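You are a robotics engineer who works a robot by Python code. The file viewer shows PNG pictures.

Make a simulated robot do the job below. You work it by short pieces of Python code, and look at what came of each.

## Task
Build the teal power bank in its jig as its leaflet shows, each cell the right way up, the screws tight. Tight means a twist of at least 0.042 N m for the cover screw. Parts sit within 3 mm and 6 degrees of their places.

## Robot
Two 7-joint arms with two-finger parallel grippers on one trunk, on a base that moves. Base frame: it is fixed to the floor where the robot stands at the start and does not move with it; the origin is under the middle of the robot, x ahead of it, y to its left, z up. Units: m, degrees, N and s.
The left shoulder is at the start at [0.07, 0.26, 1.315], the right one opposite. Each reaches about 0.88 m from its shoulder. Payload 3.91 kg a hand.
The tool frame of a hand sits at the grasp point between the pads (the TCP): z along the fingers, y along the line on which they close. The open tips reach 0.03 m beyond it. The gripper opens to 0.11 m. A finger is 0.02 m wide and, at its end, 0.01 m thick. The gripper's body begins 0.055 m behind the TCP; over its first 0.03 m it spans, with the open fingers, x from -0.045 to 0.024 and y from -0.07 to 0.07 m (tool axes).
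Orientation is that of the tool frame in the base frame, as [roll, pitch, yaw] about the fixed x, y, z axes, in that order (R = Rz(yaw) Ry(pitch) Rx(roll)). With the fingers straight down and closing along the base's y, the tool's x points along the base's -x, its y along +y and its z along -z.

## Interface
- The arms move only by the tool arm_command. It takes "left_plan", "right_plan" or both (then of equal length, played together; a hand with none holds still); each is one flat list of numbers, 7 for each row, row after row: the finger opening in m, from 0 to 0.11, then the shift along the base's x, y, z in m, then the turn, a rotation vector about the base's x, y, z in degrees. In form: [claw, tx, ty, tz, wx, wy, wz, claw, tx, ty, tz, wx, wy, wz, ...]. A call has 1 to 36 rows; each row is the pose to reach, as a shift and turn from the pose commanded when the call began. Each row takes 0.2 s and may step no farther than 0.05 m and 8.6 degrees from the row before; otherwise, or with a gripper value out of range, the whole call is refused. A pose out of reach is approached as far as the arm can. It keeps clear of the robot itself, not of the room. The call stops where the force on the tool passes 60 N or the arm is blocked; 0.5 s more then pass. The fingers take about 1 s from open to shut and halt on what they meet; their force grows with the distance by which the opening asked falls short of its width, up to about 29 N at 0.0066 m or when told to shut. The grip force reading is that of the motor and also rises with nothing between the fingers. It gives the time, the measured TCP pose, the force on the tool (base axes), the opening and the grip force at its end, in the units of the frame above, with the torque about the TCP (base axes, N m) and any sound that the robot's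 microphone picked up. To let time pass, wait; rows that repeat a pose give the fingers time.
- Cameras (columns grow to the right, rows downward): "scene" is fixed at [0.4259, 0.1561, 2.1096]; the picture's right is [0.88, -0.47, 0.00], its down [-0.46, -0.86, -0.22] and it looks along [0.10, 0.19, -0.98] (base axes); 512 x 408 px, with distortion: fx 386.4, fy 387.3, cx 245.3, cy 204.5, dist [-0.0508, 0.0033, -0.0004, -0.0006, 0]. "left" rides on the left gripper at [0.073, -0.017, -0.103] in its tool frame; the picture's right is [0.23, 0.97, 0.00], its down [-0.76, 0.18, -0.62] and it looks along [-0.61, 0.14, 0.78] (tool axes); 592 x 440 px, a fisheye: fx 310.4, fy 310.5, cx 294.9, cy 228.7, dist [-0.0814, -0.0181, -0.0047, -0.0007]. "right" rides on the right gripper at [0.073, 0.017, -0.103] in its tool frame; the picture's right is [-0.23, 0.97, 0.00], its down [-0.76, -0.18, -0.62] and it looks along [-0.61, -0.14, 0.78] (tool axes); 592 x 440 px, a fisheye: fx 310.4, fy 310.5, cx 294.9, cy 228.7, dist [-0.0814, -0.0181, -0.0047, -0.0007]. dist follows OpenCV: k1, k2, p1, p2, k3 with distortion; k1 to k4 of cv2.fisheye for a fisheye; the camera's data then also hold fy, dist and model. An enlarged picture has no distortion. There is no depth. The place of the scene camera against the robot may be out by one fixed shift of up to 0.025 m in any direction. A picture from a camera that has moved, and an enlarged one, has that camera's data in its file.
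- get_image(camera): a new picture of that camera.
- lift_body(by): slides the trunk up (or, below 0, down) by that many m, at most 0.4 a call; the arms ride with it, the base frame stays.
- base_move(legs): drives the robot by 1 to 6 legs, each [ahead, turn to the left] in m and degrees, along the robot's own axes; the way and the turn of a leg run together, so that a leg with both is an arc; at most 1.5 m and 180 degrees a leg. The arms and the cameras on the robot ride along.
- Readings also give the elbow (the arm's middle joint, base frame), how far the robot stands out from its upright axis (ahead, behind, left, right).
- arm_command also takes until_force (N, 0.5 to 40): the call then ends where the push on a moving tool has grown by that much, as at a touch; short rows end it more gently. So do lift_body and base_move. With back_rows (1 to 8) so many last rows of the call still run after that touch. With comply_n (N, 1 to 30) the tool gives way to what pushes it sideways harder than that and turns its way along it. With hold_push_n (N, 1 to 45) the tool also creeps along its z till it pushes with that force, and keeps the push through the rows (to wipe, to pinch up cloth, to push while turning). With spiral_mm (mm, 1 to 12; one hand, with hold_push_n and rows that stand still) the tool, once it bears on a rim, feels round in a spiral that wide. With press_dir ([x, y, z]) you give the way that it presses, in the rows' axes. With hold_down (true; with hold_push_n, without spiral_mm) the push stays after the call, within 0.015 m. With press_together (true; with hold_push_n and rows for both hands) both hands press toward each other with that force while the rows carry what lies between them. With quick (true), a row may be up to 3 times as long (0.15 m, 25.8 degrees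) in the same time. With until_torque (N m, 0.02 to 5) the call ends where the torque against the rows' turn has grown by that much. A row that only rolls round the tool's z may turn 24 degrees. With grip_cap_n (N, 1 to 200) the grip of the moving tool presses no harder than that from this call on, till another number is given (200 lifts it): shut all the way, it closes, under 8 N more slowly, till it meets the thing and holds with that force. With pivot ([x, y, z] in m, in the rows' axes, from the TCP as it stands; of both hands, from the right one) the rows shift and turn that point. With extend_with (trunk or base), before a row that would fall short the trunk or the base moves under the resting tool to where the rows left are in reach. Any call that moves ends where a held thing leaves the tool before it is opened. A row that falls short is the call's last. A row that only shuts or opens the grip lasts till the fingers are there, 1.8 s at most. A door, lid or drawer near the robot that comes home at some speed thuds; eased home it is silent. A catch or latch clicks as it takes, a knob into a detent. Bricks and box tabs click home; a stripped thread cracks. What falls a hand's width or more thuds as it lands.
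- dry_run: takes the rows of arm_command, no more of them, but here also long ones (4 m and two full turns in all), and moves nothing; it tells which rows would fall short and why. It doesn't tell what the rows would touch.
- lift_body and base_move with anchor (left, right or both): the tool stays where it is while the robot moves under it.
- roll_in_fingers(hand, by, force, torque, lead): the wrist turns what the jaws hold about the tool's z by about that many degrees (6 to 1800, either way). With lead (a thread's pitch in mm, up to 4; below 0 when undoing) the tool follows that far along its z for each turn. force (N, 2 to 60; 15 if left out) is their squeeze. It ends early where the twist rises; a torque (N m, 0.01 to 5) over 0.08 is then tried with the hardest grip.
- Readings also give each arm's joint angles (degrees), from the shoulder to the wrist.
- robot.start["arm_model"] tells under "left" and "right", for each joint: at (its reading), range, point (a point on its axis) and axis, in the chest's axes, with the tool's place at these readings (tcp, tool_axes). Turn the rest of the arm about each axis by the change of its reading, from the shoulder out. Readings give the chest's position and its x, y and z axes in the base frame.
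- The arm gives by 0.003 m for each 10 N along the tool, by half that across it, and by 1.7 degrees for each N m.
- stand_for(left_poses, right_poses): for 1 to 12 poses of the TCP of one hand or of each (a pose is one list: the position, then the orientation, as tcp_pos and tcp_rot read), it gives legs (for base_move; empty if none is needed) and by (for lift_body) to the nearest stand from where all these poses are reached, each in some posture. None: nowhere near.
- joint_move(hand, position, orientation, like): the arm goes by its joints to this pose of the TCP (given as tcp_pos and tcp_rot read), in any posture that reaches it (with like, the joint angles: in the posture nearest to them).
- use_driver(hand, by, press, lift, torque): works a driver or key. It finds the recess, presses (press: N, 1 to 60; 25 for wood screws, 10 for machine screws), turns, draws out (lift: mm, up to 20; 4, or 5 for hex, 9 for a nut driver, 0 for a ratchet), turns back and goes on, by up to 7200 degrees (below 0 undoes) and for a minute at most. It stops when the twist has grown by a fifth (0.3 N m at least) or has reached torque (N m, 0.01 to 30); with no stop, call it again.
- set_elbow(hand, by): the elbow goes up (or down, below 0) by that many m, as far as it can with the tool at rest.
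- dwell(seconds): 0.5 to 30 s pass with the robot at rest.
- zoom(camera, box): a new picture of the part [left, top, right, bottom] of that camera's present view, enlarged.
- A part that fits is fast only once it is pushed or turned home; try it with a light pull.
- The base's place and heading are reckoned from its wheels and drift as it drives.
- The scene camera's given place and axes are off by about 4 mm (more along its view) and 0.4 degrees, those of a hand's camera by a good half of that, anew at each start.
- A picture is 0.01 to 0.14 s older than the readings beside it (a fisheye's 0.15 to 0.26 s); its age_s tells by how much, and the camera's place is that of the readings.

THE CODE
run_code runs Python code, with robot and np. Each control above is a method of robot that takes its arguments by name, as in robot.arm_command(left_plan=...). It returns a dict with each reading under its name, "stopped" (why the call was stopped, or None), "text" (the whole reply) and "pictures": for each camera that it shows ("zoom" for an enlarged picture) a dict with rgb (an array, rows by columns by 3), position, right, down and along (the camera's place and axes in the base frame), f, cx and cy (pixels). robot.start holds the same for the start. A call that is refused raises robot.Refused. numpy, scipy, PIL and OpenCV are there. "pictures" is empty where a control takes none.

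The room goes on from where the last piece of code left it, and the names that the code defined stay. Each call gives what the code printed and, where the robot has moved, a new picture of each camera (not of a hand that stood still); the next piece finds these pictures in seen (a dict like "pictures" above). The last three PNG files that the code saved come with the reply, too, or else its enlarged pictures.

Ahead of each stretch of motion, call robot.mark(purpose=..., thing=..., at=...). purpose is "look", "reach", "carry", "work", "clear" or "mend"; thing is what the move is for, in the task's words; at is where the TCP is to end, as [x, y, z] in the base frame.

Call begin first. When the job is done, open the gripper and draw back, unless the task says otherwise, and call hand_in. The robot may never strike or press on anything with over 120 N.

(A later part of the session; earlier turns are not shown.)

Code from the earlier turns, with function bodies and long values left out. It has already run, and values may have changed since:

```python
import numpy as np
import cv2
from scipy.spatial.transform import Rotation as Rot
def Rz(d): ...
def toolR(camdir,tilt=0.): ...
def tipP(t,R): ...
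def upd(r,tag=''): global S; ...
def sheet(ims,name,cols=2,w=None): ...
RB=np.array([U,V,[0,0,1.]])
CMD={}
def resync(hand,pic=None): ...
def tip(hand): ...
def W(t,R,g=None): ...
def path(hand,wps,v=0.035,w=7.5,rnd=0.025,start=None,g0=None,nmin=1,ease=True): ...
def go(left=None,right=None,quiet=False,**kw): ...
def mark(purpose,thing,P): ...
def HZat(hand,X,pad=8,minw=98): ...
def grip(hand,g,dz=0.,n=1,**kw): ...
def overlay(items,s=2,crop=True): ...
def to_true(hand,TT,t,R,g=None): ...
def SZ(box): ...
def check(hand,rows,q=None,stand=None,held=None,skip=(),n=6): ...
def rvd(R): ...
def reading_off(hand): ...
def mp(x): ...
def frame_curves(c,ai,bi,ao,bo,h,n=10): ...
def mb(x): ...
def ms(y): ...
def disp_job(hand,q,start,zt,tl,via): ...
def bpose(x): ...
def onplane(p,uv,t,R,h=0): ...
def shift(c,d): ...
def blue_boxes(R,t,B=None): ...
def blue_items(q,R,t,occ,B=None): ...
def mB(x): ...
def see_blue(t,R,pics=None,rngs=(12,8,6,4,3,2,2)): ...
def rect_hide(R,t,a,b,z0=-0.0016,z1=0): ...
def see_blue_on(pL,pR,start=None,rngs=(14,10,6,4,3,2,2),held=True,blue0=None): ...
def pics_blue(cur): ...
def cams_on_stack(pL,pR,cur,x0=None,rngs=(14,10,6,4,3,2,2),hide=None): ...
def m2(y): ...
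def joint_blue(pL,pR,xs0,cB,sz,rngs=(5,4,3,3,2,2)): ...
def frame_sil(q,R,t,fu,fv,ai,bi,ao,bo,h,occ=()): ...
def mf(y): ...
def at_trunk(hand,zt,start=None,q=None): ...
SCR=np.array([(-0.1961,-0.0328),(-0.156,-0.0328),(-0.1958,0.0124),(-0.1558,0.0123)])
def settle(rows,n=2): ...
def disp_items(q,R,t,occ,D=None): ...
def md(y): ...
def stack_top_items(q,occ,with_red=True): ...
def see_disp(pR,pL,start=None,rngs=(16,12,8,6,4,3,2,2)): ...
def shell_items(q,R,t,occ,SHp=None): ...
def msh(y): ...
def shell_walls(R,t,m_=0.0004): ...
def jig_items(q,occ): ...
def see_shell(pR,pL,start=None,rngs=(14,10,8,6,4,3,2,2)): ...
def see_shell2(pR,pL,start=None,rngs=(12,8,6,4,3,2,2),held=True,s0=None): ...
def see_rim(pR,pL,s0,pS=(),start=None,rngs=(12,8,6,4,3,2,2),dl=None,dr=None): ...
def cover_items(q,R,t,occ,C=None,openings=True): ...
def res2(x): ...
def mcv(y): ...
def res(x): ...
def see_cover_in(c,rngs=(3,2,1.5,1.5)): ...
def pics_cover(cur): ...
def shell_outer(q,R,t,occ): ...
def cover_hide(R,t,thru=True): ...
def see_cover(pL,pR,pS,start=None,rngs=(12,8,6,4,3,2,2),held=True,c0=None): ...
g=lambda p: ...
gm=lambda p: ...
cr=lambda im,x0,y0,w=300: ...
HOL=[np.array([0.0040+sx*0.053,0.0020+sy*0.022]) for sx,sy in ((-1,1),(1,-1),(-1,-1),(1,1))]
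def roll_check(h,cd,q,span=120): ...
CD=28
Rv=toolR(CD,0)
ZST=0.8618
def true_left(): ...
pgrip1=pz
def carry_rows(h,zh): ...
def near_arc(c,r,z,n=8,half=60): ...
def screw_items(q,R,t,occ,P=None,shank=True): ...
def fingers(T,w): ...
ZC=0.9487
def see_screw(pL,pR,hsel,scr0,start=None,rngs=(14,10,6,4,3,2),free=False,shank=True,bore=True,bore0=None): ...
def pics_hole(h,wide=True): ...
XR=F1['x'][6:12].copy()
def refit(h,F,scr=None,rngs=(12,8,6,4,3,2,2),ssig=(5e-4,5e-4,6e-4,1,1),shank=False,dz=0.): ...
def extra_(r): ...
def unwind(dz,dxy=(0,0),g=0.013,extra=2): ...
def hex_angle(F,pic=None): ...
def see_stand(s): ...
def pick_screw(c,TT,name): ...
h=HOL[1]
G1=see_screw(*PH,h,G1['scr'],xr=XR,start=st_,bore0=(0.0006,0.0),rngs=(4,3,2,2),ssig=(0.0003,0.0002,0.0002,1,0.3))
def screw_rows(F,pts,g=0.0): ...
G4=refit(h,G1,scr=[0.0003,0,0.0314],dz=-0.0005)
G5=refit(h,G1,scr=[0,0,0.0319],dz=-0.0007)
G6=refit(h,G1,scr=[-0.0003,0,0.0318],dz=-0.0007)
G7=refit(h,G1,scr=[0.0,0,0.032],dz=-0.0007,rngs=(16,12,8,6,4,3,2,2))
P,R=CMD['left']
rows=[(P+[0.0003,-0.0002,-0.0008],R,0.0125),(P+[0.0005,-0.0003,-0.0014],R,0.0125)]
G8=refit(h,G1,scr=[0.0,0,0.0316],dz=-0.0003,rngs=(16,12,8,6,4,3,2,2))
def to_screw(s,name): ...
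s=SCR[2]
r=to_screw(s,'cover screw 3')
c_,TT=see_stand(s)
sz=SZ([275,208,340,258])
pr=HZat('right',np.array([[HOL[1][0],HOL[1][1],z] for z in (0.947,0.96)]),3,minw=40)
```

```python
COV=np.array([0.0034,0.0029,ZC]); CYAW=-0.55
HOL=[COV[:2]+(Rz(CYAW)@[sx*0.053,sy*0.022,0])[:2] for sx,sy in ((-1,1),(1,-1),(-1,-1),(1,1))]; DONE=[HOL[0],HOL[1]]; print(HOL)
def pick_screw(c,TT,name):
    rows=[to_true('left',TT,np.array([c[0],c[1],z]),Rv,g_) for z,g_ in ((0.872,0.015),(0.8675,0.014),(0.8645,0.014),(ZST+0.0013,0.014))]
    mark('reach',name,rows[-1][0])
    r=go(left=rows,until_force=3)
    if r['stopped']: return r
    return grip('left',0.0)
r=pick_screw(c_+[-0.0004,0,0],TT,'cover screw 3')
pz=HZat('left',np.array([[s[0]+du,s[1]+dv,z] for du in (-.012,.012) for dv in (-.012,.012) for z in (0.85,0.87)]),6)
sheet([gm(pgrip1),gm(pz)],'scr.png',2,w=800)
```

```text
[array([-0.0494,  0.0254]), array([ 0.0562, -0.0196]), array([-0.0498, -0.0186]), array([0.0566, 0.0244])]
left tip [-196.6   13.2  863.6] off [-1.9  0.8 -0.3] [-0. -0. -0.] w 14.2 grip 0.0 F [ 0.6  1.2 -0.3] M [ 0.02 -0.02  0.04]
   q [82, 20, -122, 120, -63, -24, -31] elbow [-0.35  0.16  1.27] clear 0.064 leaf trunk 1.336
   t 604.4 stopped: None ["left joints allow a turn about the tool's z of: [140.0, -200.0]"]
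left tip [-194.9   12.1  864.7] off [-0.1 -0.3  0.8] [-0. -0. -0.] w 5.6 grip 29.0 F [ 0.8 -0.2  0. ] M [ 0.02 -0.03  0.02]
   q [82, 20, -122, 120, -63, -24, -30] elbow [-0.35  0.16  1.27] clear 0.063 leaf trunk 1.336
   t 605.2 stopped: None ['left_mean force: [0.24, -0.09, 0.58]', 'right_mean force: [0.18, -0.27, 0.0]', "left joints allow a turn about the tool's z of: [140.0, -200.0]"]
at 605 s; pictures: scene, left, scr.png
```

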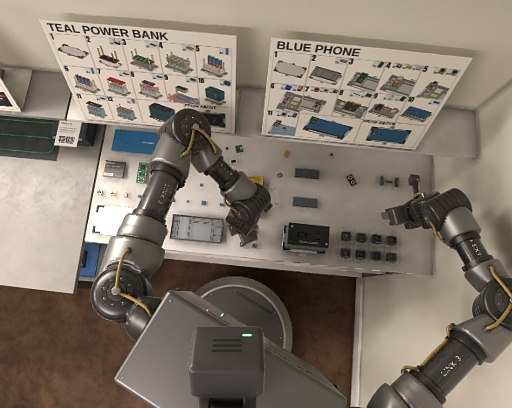

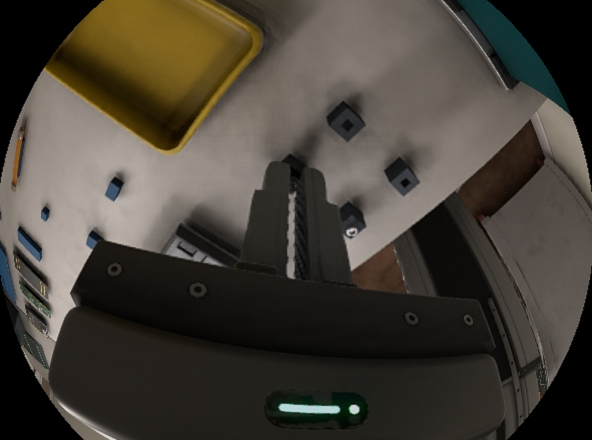

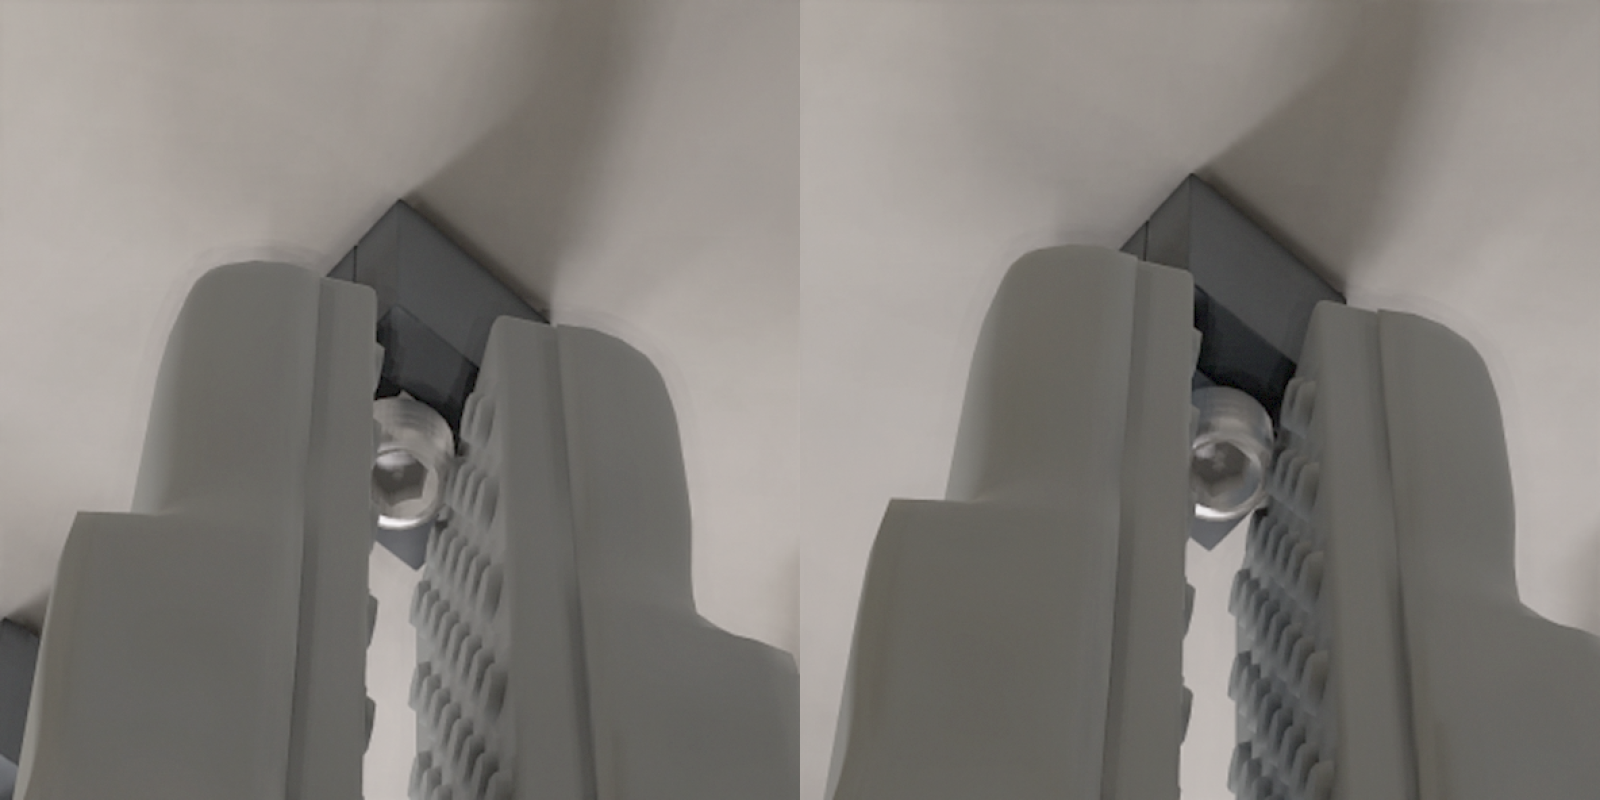

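```python
h=HOL[2]; rows=carry_rows(h+[0.0006,-0.0005],0.970)
print(np.array([r_[0]+0.03*r_[1][:,2] for r_ in rows]).round(3).tolist())
check('left',rows,skip=('screws',))
mark('carry','cover screw 3',tipP(np.array([h[0],h[1],0.957]),Rv))
r=go(left=rows)
PH=pics_hole(h)
st_=np.r_[reading_off('left')*[0.7,0.7,1,0.8,0.8,0.8]+[0,0,-0.0008,0,0,0],XR,np.zeros(13)]
H1=see_screw(*PH,h,np.array([0,0,0.0303]),xr=XR,start=st_,bore0=(0.0007,-0.0006))
sheet(overlay(H1['m'](H1['x'])),'ov.png',2,w=900)
```

```text
[[-0.195, 0.012, 0.867], [-0.195, 0.012, 0.873], [-0.195, 0.012, 0.882], [-0.193, 0.012, 0.892], [-0.19, 0.012, 0.92], [-0.184, 0.012, 0.948], [-0.161, 0.009, 0.962], [-0.132, 0.004, 0.971], [-0.103, -0.0, 0.979], [-0.075, -0.008, 0.985], [-0.053, -0.018, 0.98], [-0.049, -0.019, 0.972], [-0.049, -0.019, 0.97], [-0.049, -0.019, 0.97], [-0.049, -0.019, 0.97]]
left 15 rows err 0.0000 margin 15 end [  94.   -0. -111.  111.  -69.   -3.  -17.] [-0.22  0.12  1.35] stack 15@12 tray 33@0 phone 50@0 leaf 64@0 bench 105@0 shelf 111@0
left tip [-50.6 -19.4 970.7] off [-1.3 -0.4  0.7] [ 0.2  0.1 -0. ] w 5.2 grip 28.8 F [-0.4  0.  -1. ] M [ 0.01 -0.    0.01]
   q [95, 0, -111, 111, -69, -3, -17] elbow [-0.22  0.12  1.35] clear 0.131 leaf trunk 1.331
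   t 608.3 stopped: None ['left_mean force: [-0.1, -0.47, 0.11]', 'right_mean force: [0.29, 0.34, 0.0]', "left joints allow a turn about the tool's z of: [160.0, -190.0]"]
fit: 543 edges, median 0.45 px, inliers 84% | 7:0.26 6:1.04 15:0.50 6:0.35 5:0.27 5:1.40 13:1.05 5:0.05 92:0.32 22:0.68 72:0.22 20:0.75 11:0.86 14:1.55 13:0.38 10:0.20 24:1.04 6:0.44 99:0.57 28:0.34 70:0.40
[  -0.81   -0.49   -1.98    5.36  -95.89 -184.49   -0.75   -0.53   -2.88 -408.91  341.12  385.86    0.16   -0.13   -0.9  3643.14 1630.46    0.2    -0.13
    5.62   -0.12   -0.15    0.      0.      0.  ]
screw in tool [ 0.16 -0.13 29.4 ] lean [ 1.53 -3.65] | tip-hole [-0.48 -0.2  12.7 ] head underside-hole [-0.28 -0.66 19.92] bore-hole [ 0.58 -0.75] | tool tip-hole [-0.37 -0.85 19.32] tool lean [-0.1  -0.01]
at 608 s; pictures: scene, left, ov.png
```

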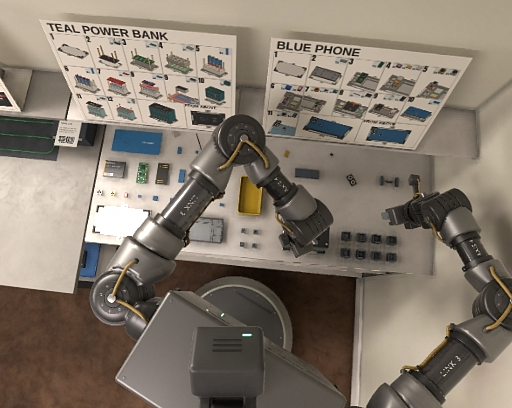

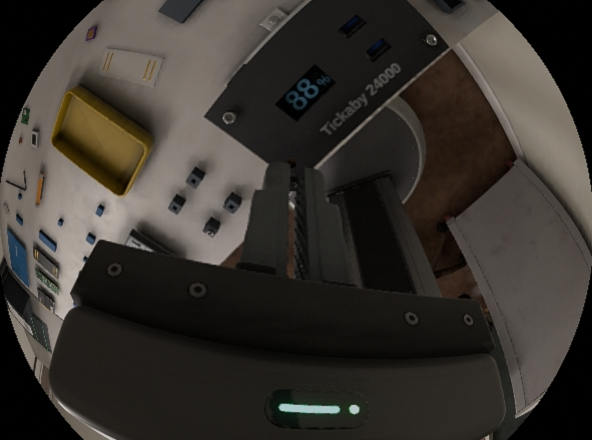

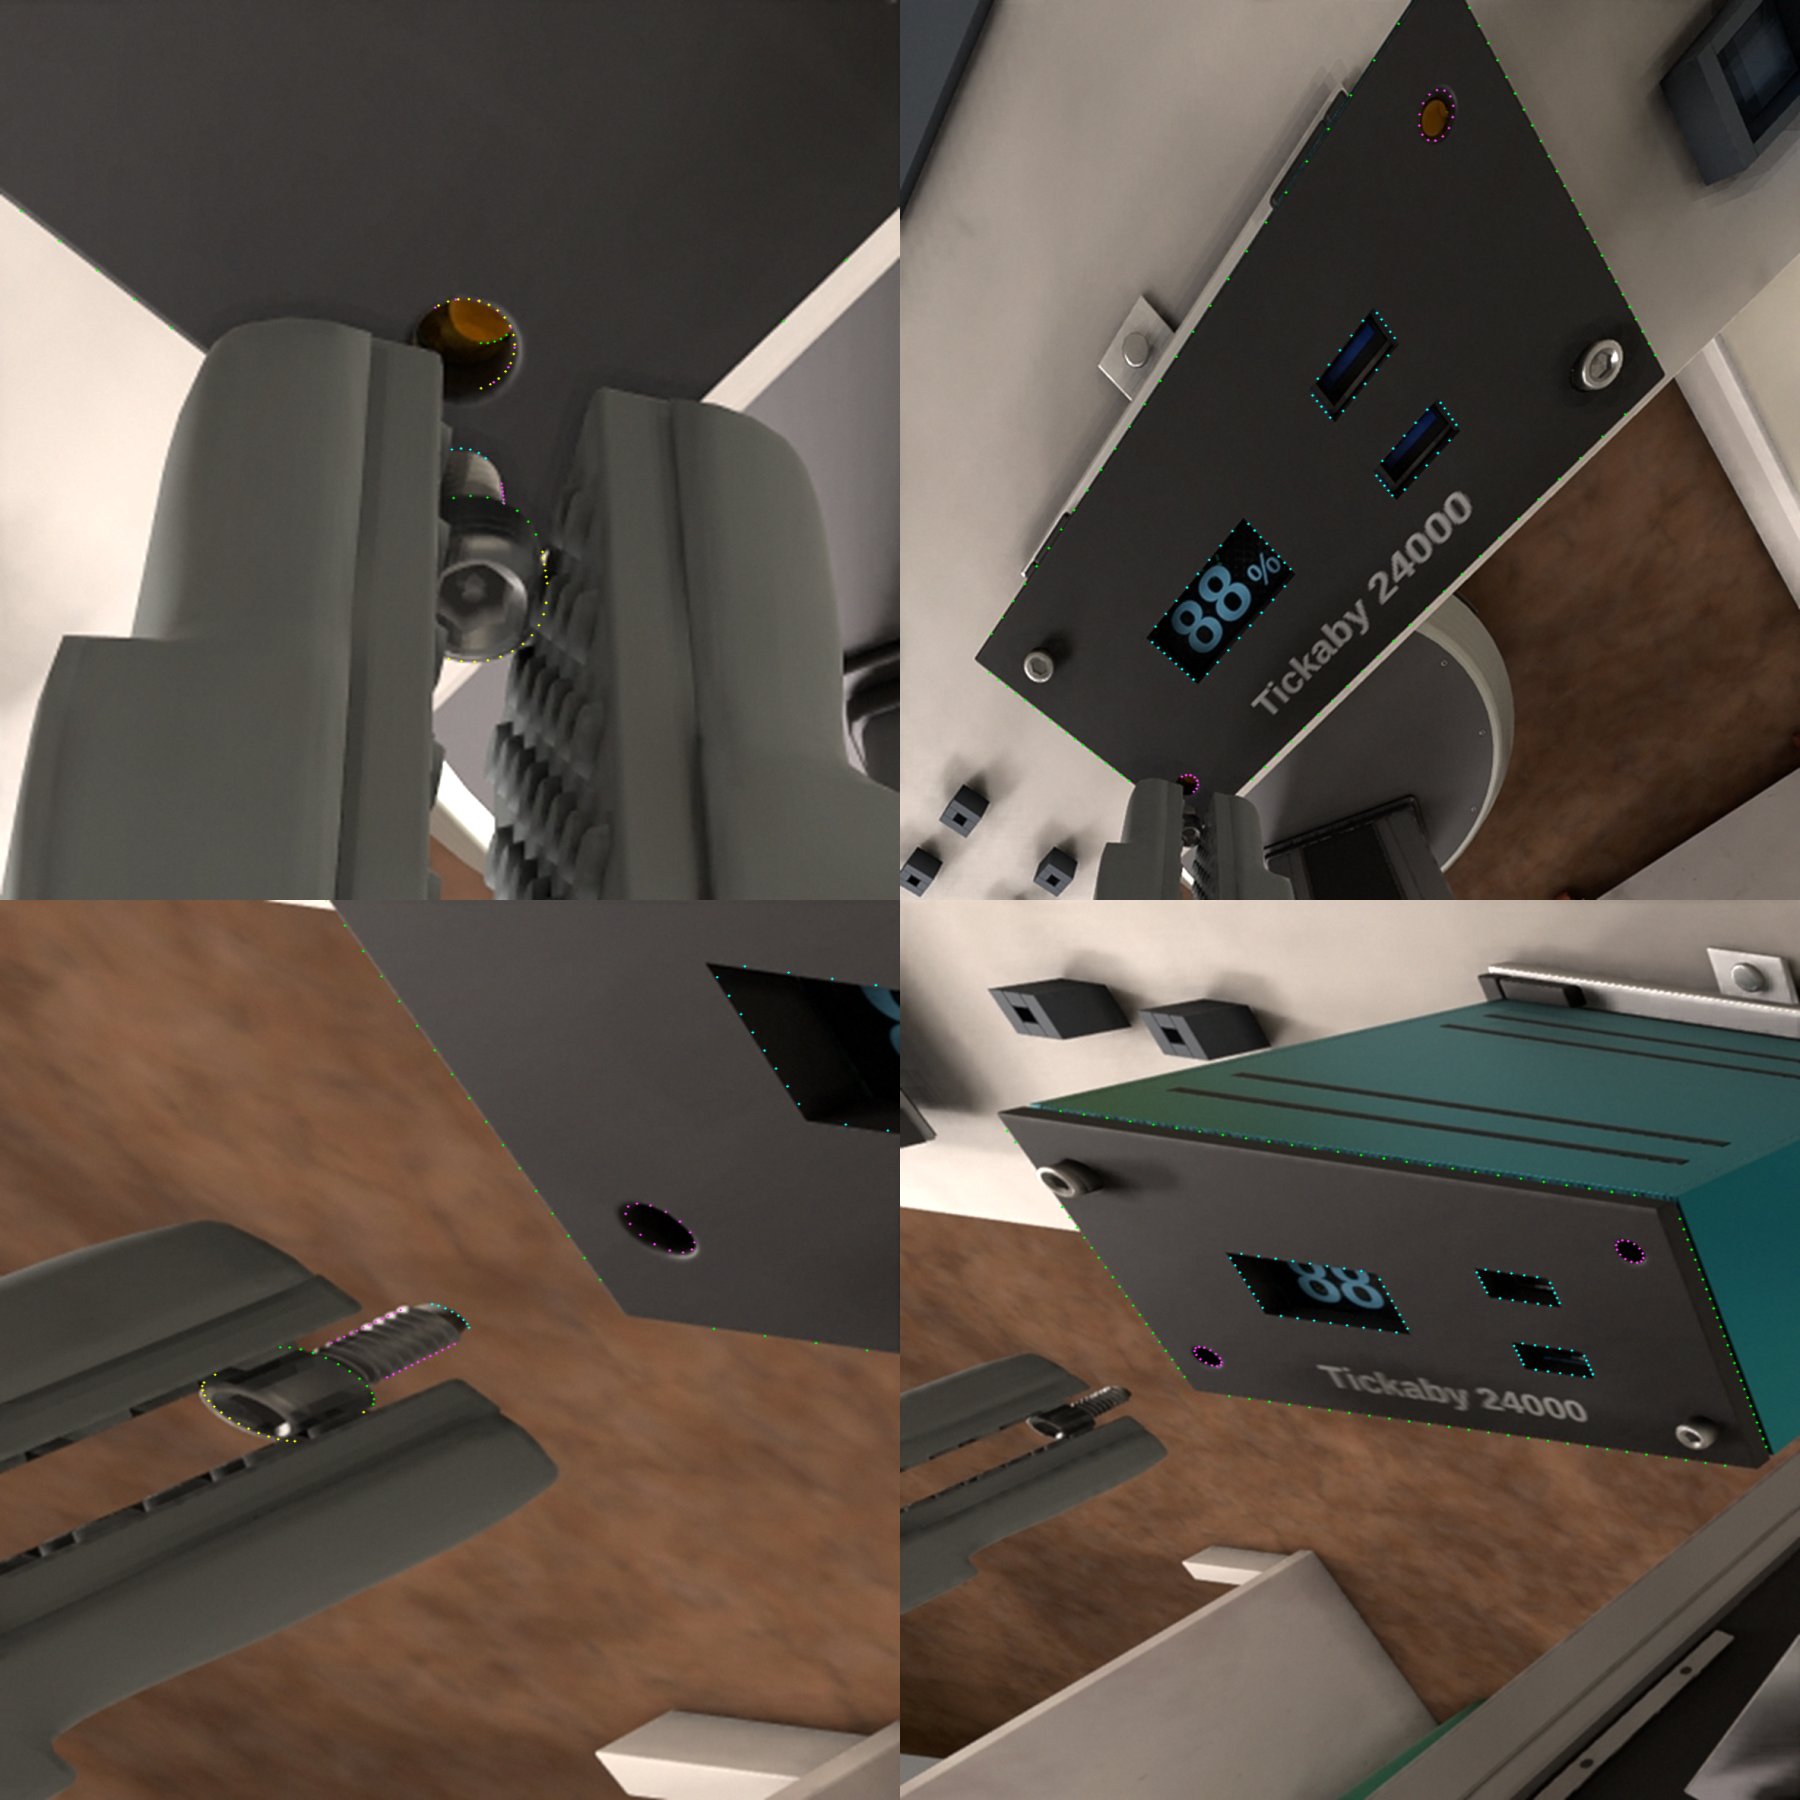

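```python
st_=H1['x'].copy(); st_[12:17]=0; st_[15:17]=H1['x'][15:17]
H1b=see_screw(*PH,h,H1['scr'],xr=XR,start=st_,bore0=(0.0006,-0.0007),rngs=(4,3,2,2),ssig=(0.0005,0.0004,0.0005,5,5))
ov=overlay(H1b['m'](H1b['x']),s=4)
sheet([ov[0][900:1900,800:1800],ov[2][800:1800,400:1400],cv2.resize(gm(PH[0][0]),None,fx=4,fy=4,interpolation=cv2.INTER_CUBIC)[900:1900,800:1800],cv2.resize(gm(PH[1][0]),None,fx=4,fy=4,interpolation=cv2.INTER_CUBIC)[800:1800,400:1400]],'ov.png',2,w=800)
```

```text
fit: 548 edges, median 0.44 px, inliers 86% | 7:0.77 6:0.45 15:0.51 7:0.41 5:0.43 4:0.63 12:0.53 6:0.27 92:0.28 22:0.63 72:0.23 20:0.27 11:1.17 14:1.54 16:0.57 11:0.36 24:0.61 7:0.28 99:0.57 28:0.40 70:0.42
[  -0.83   -0.49   -2.07   11.73 -137.74 -206.05   -0.76   -0.53   -2.86 -401.18  334.46  401.01    0.03    0.03   -0.08 3715.63 2288.08    0.22   -0.13
  -40.21   -0.02   -0.02    0.      0.      0.  ]
screw in tool [ 0.19 -0.1  29.32] lean [ 2.15 -3.72] | tip-hole [-0.51 -0.24 12.68] head underside-hole [-0.24 -0.71 19.9 ] bore-hole [ 0.58 -0.72] | tool tip-hole [-0.36 -0.89 19.23] tool lean [-0.14 -0.01]
at 608 s; pictures: ov.png
```

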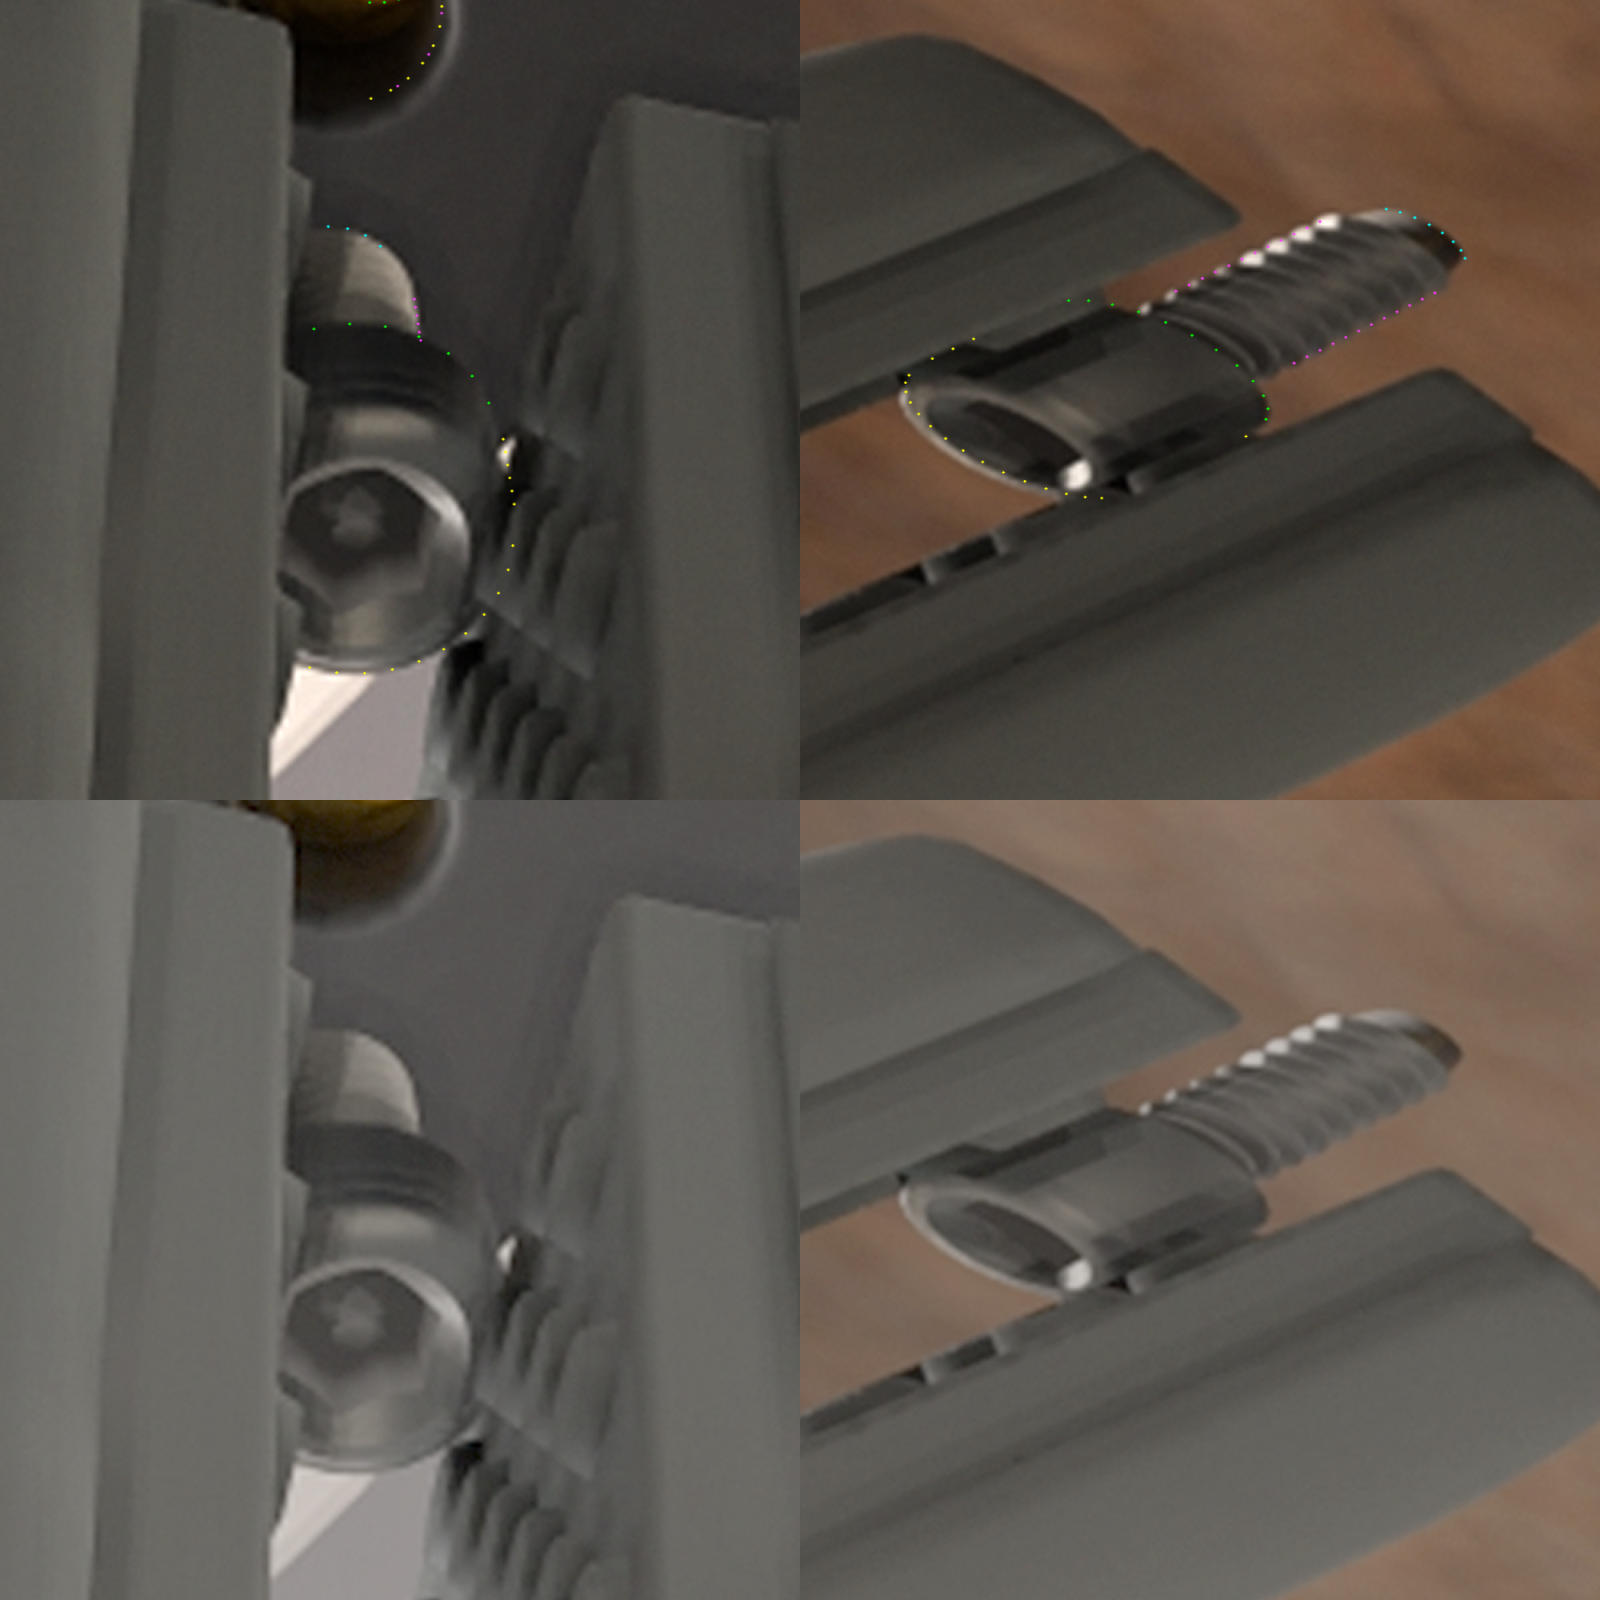

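```python
H1=H1b
def screw_rows_up(F,pts,fr,g=0.0):
    z_=F['Rs'][:,2]; ax=np.cross(z_,[0,0,1.]); P_,R_=CMD['left']; tipc=P_+(F['tip']-F['TL'][0]); out=[]
    for p_,f_ in zip(pts,fr):
        D_=Rot.from_rotvec(ax*f_).as_matrix(); out.append((tipc+(p_-F['tip'])+D_@(P_-tipc),D_@R_,g))
    return out
aim=H1['hole']+[0.0004,-0.0004,0]
rows=settle(screw_rows_up(H1,[aim+[0,0,dz] for dz in (0.008,0.004,0.002)],(0.4,0.8,0.9)),2)
mark('carry','cover screw 3',tipP(np.array([h[0],h[1],0.954]),Rv))
r=go(left=rows)
PH=pics_hole(h); st_=np.r_[reading_off('left')*[0.7,0.7,1,0.8,0.8,0.8]+[0,0,-0.0007,0,0,0],XR,np.zeros(13)]; st_[15:19]=H1['x'][15:19]
H2=see_screw(*PH,h,H1['scr'],xr=XR,start=st_,bore=False,bore0=(H1['bore']-H1['hole'])[:2],rngs=(10,6,4,3,2,2),ssig=(1e-4,5e-5,1e-4,5,5))
ov=overlay(H2['m'](H2['x']),s=3); sheet([ov[0][400:1400,400:1400],ov[2][400:1400,400:1400]],'ov.png',2,w=900)
```

```text
left tip [-49.9 -19.8 960.7] off [-1.3 -1.   1.3] [ 0.1  0.1 -0. ] w 5.2 grip 29.5 F [ 0.4  0.6 -0.2] M [-0.01  0.01  0.  ]
   q [93, 3, -111, 111, -66, -3, -20] elbow [-0.24  0.13  1.34] clear 0.117 leaf trunk 1.331
   t 609.4 stopped: None ['left_mean force: [-0.25, 0.26, -0.03]', 'right_mean force: [-0.25, -0.09, -0.15]', "left joints allow a turn about the tool's z of: [160.0, -190.0]"]
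fit: 488 edges, median 0.37 px, inliers 85% | 2:0.27 1:0.10 16:0.52 6:0.25 5:0.28 5:0.28 2:0.86 88:0.23 15:0.80 72:0.19 14:0.16 7:1.05 13:1.43 14:0.74 11:0.75 24:0.42 7:1.14 91:0.55 23:0.35 72:0.38
[  -0.91   -0.9    -2.46   53.54 -153.32 -166.62   -0.64   -0.6    -2.87 -366.46  336.    430.06   -0.02   -0.02    0.04 2890.79 2149.37    0.11   -0.07
  -78.73    0.      0.      0.      0.      0.  ]
screw in tool [ 0.17 -0.12 29.37] lean [0.07 0.41] | tip-hole [ 0.45 -0.99  1.56] head underside-hole [ 0.46 -0.94  8.8 ] bore-hole [ 0.58 -0.72] | tool tip-hole [ 0.38 -1.16  8.18] tool lean [-2.08  3.3 ]
at 609 s; pictures: scene, left, ov.png
```

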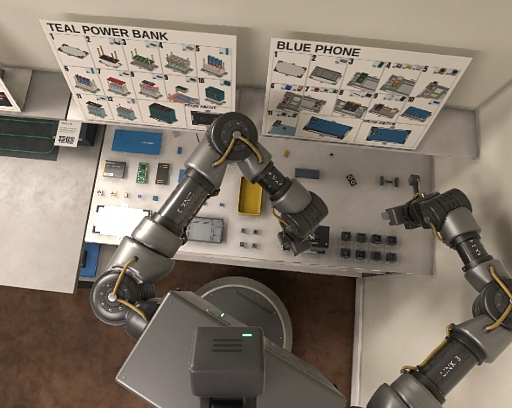

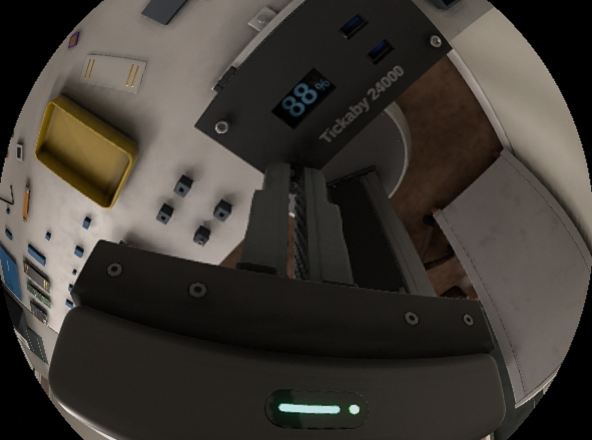

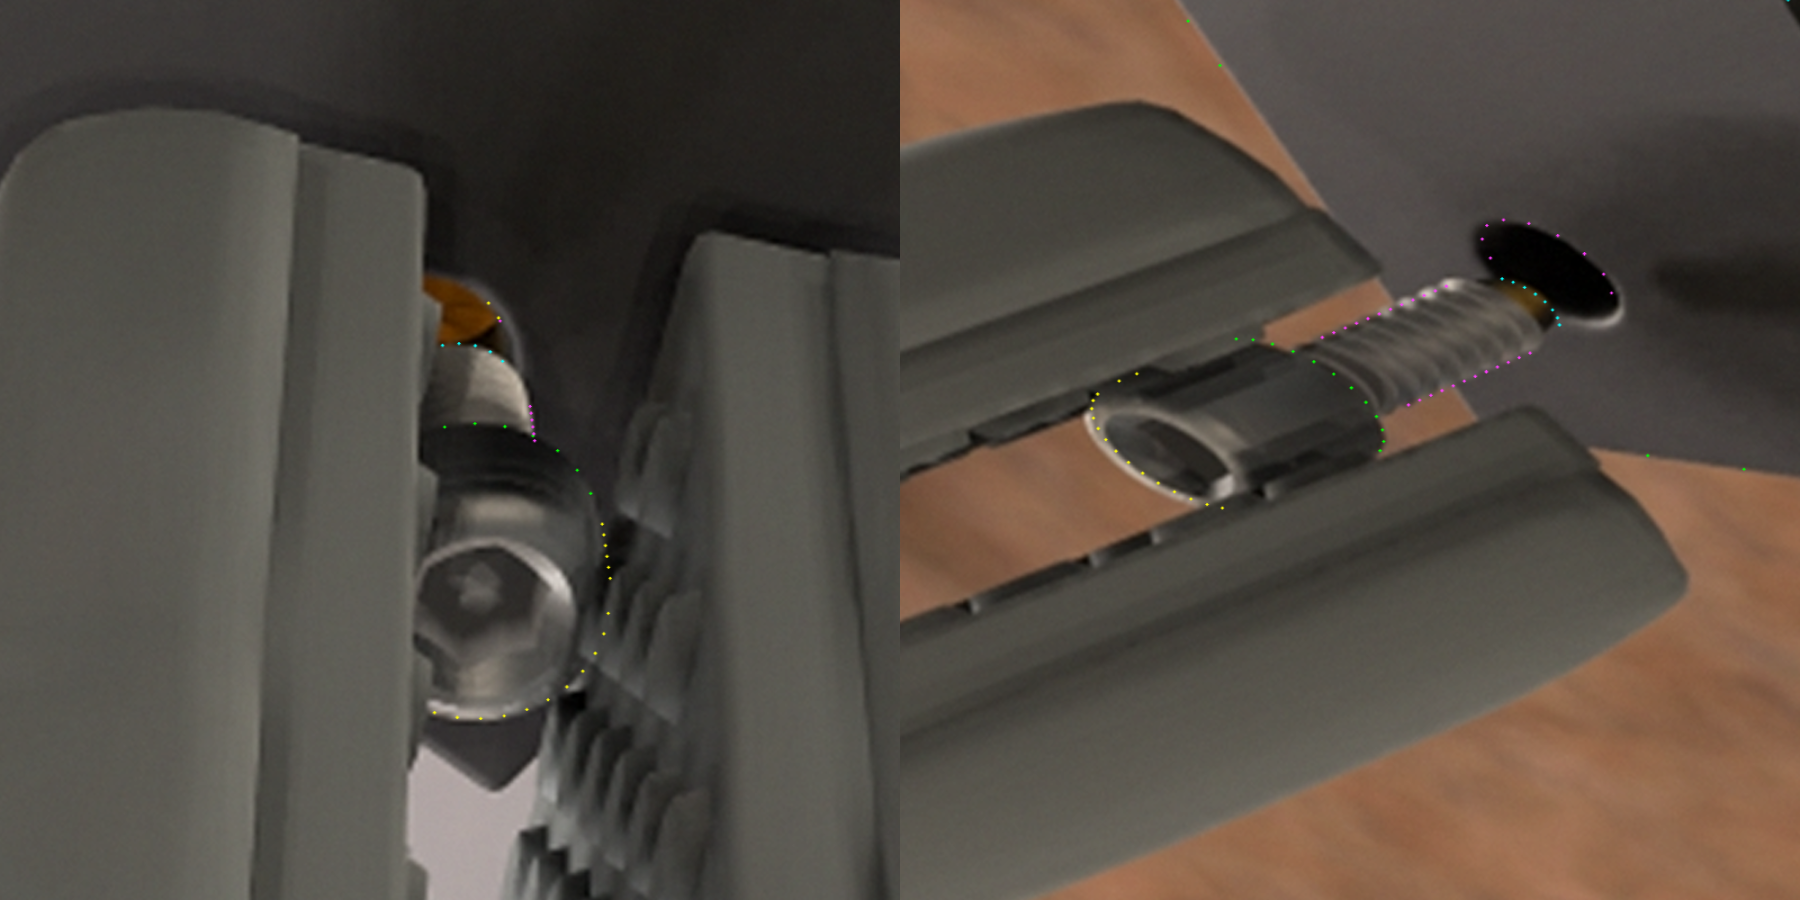

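```python
H_=H2['hole']; o1=np.array([0.0002,-0.0007,0]); o2=np.array([0.0003,-0.0008,0])
pts=[H_+o1+[0,0,0.0010],H_+o1+[0,0,0.0],H_+o1+[0,0,-0.001],H_+o2+[0,0,-0.002],H_+o2+[0,0,-0.003],H_+o2+[0,0,-0.0038],H_+o2+[0,0,-0.0044],H_+o2+[0,0,-0.0048]]
rows=settle(screw_rows(H2,pts),2)
mark('carry','cover screw 3',rows[-1][0])
r=go(left=rows,until_force=3.5)
if r['stopped']: r_=upd(robot.dwell(seconds=0.5)); print(RB@r_['left_mean force'])
PH=pics_hole(h); st_=np.r_[reading_off('left')*[0.7,0.7,1,0.8,0.8,0.8]+[0,0,-0.001,0,0,0],XR,np.zeros(13)]; st_[15:19]=H2['x'][15:19]
H3=see_screw(*PH,h,H1['scr'],xr=XR,start=st_,bore=False,shank=False,bore0=(H1['bore']-H1['hole'])[:2],rngs=(10,6,4,3,2,2),ssig=(1e-4,5e-5,1e-4,5,5))
ov=overlay(H3['m'](H3['x']),s=3); sheet([ov[0][400:1400,400:1400],ov[2][400:1400,400:1400]],'ov.png',2,w=900)
```

```text
left tip [-49.3 -19.8 953.7] off [-0.6 -1.2  0.7] [ 0.1  0.1 -0. ] w 5.2 grip 28.7 F [-0.8 -1.6  0.1] M [-0.01  0.05  0.  ]
   q [92, 2, -111, 110, -66, -4, -21] elbow [-0.24  0.13  1.34] clear 0.115 leaf trunk 1.331
   t 611.6 stopped: None ['left_mean force: [-0.95, -0.35, 0.25]', 'right_mean force: [-0.3, -0.64, -0.06]', "left joints allow a turn about the tool's z of: [160.0, -190.0]"]
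fit: 421 edges, median 0.31 px, inliers 89% | 1:0.15 14:0.45 7:0.43 88:0.23 14:0.55 72:0.17 11:0.59 4:0.54 10:1.07 14:0.51 10:1.04 87:0.37 18:0.23 71:0.32
[  -0.56   -0.94   -1.91   84.91  -87.84  -49.87   -0.54   -0.72   -2.8  -347.91  393.68  406.44   -0.     -0.      0.05 2182.76 1004.52    0.03    0.05
   68.26    0.      0.      0.      0.      0.  ]
screw in tool [ 0.19 -0.1  29.38] lean [-1.01  1.09] | tip-hole [ 0.8  -0.89 -4.25] head underside-hole [ 0.67 -0.75  2.99] bore-hole [ 0.58 -0.72] | tool tip-hole [ 0.57 -0.97  2.37] tool lean [-2.02  3.27]
at 612 s; pictures: scene, left, ov.png
```

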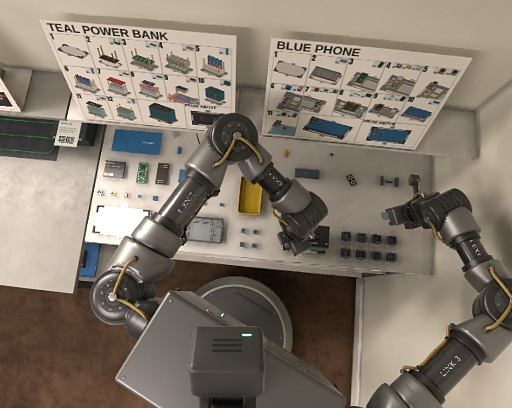

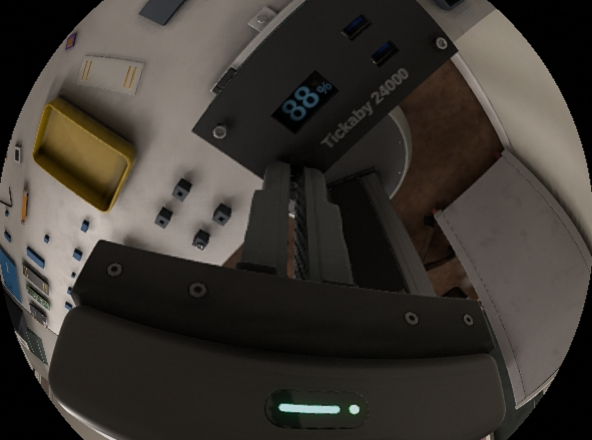

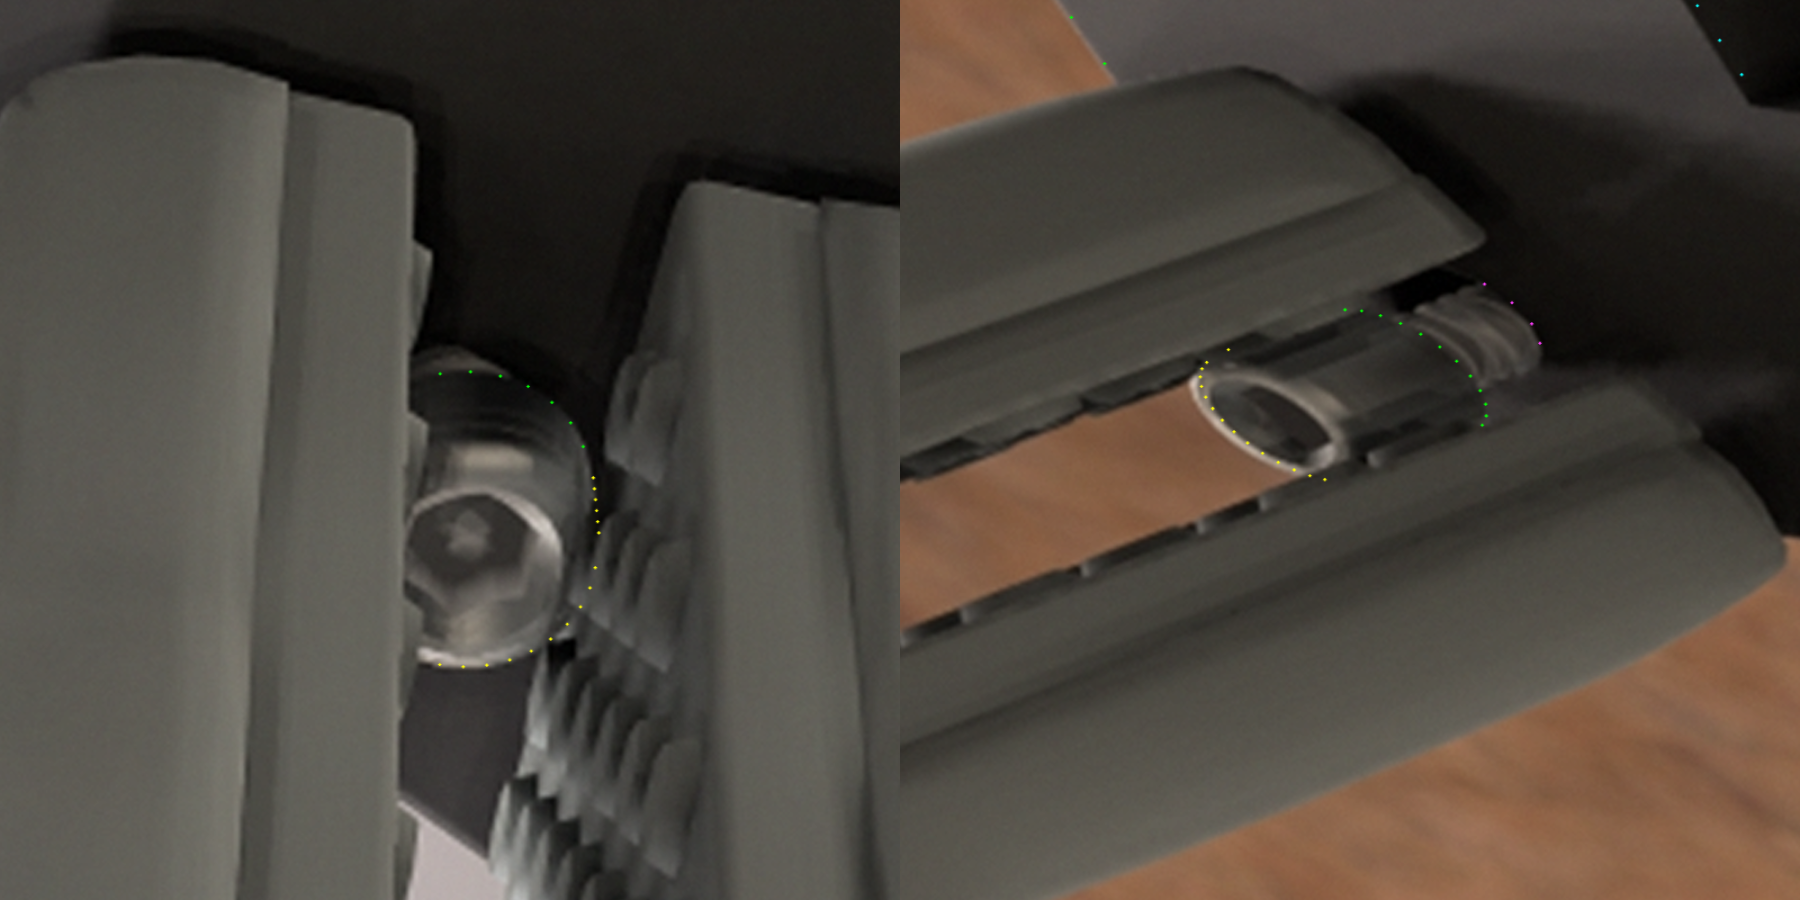

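```python
P_,R_=CMD['left']; ax_=P_+(H3['ts']-H3['TL'][0]); n=14
angs=np.r_[4,4+8.4*np.arange(1,13),109]
rows=[(ax_+[-0.0002,0,-0.0003*a_/109]+Rz(-a_)@(P_-ax_),Rz(-a_)@R_,0.0) for a_ in angs]
mark('work','cover screw 3',rows[-1][0])
r=go(left=rows+[(rows[-1][0],rows[-1][1],0.013)])
# upright and back, round the screw's axis
Pt=np.r_[ax_[:2]+[-0.0002,0],tip('left')[2]+0.0010]
R1=toolR(CD-109,0); rows=[W(Pt,R1,0.013)]+[W(Pt,toolR(CD-109+109*(k+1)/5,0),0.013) for k in range(5)]
r=go(left=settle(rows,2))
H4=refit(h,H1,scr=[0,0,0.0305],dz=-0.0003,rngs=(16,12,8,6,4,3,2,2),ssig=(5e-4,5e-4,6e-4,2,2))
```

```text
left tip [-49.7 -17.6 952.9] off [-0.8  0.6  0.2] [-0.  -0.2 -0. ] w 13.3 grip 0.1 F [ 0.4 -0.7 -0.4] M [ 0.01 -0.03  0.01]
   q [100, -6, -122, 107, -58, 3, -126] elbow [-0.19  0.1   1.38] clear 0.159 leaf trunk 1.335
   t 615.1 stopped: None ["left joints allow a turn about the tool's z of: [50.0, -300.0]"]
left tip [-49.7 -18.4 953.8] off [-1.1  0.1  0.1] [-0.2 -0.1 -0. ] w 13.3 grip 0.0 F [ 0.9 -0.   0.6] M [ 0.03  0.02 -0.02]
   q [93, 0, -113, 110, -67, -5, -18] elbow [-0.22  0.12  1.34] clear 0.127 leaf trunk 1.335
   t 616.9 stopped: None ['left_mean force: [0.1, 0.11, 0.34]', 'right_mean force: [-0.44, 0.35, -0.19]', "left joints allow a turn about the tool's z of: [160.0, -190.0]"]
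fit: 478 edges, median 0.33 px, inliers 86% | 4:0.19 2:1.07 28:0.27 11:0.63 2:0.35 91:0.21 16:0.99 72:0.27 10:0.42 6:0.45 18:1.67 27:0.28 11:0.52 86:0.62 22:0.23 72:0.34
[  -0.92   -0.85   -1.67 -136.98 -235.63 -284.78   -0.55   -0.61   -2.81 -371.11  358.17  438.01    0.34    0.23   -0.02 -671.98 2862.41    0.04    0.03
   37.69    0.      0.      0.      0.      0.  ]
screw in tool [ 0.34  0.23 30.48] lean [2.63 0.81] | tip-hole [ 0.31 -0.89 -4.4 ] head underside-hole [ 0.64 -0.79  2.83] bore-hole [ 0.58 -0.72] | tool tip-hole [ 0.23 -0.74  3.31] tool lean [-0.24  0.14]
at 617 s; pictures: scene, left, ov.png
```

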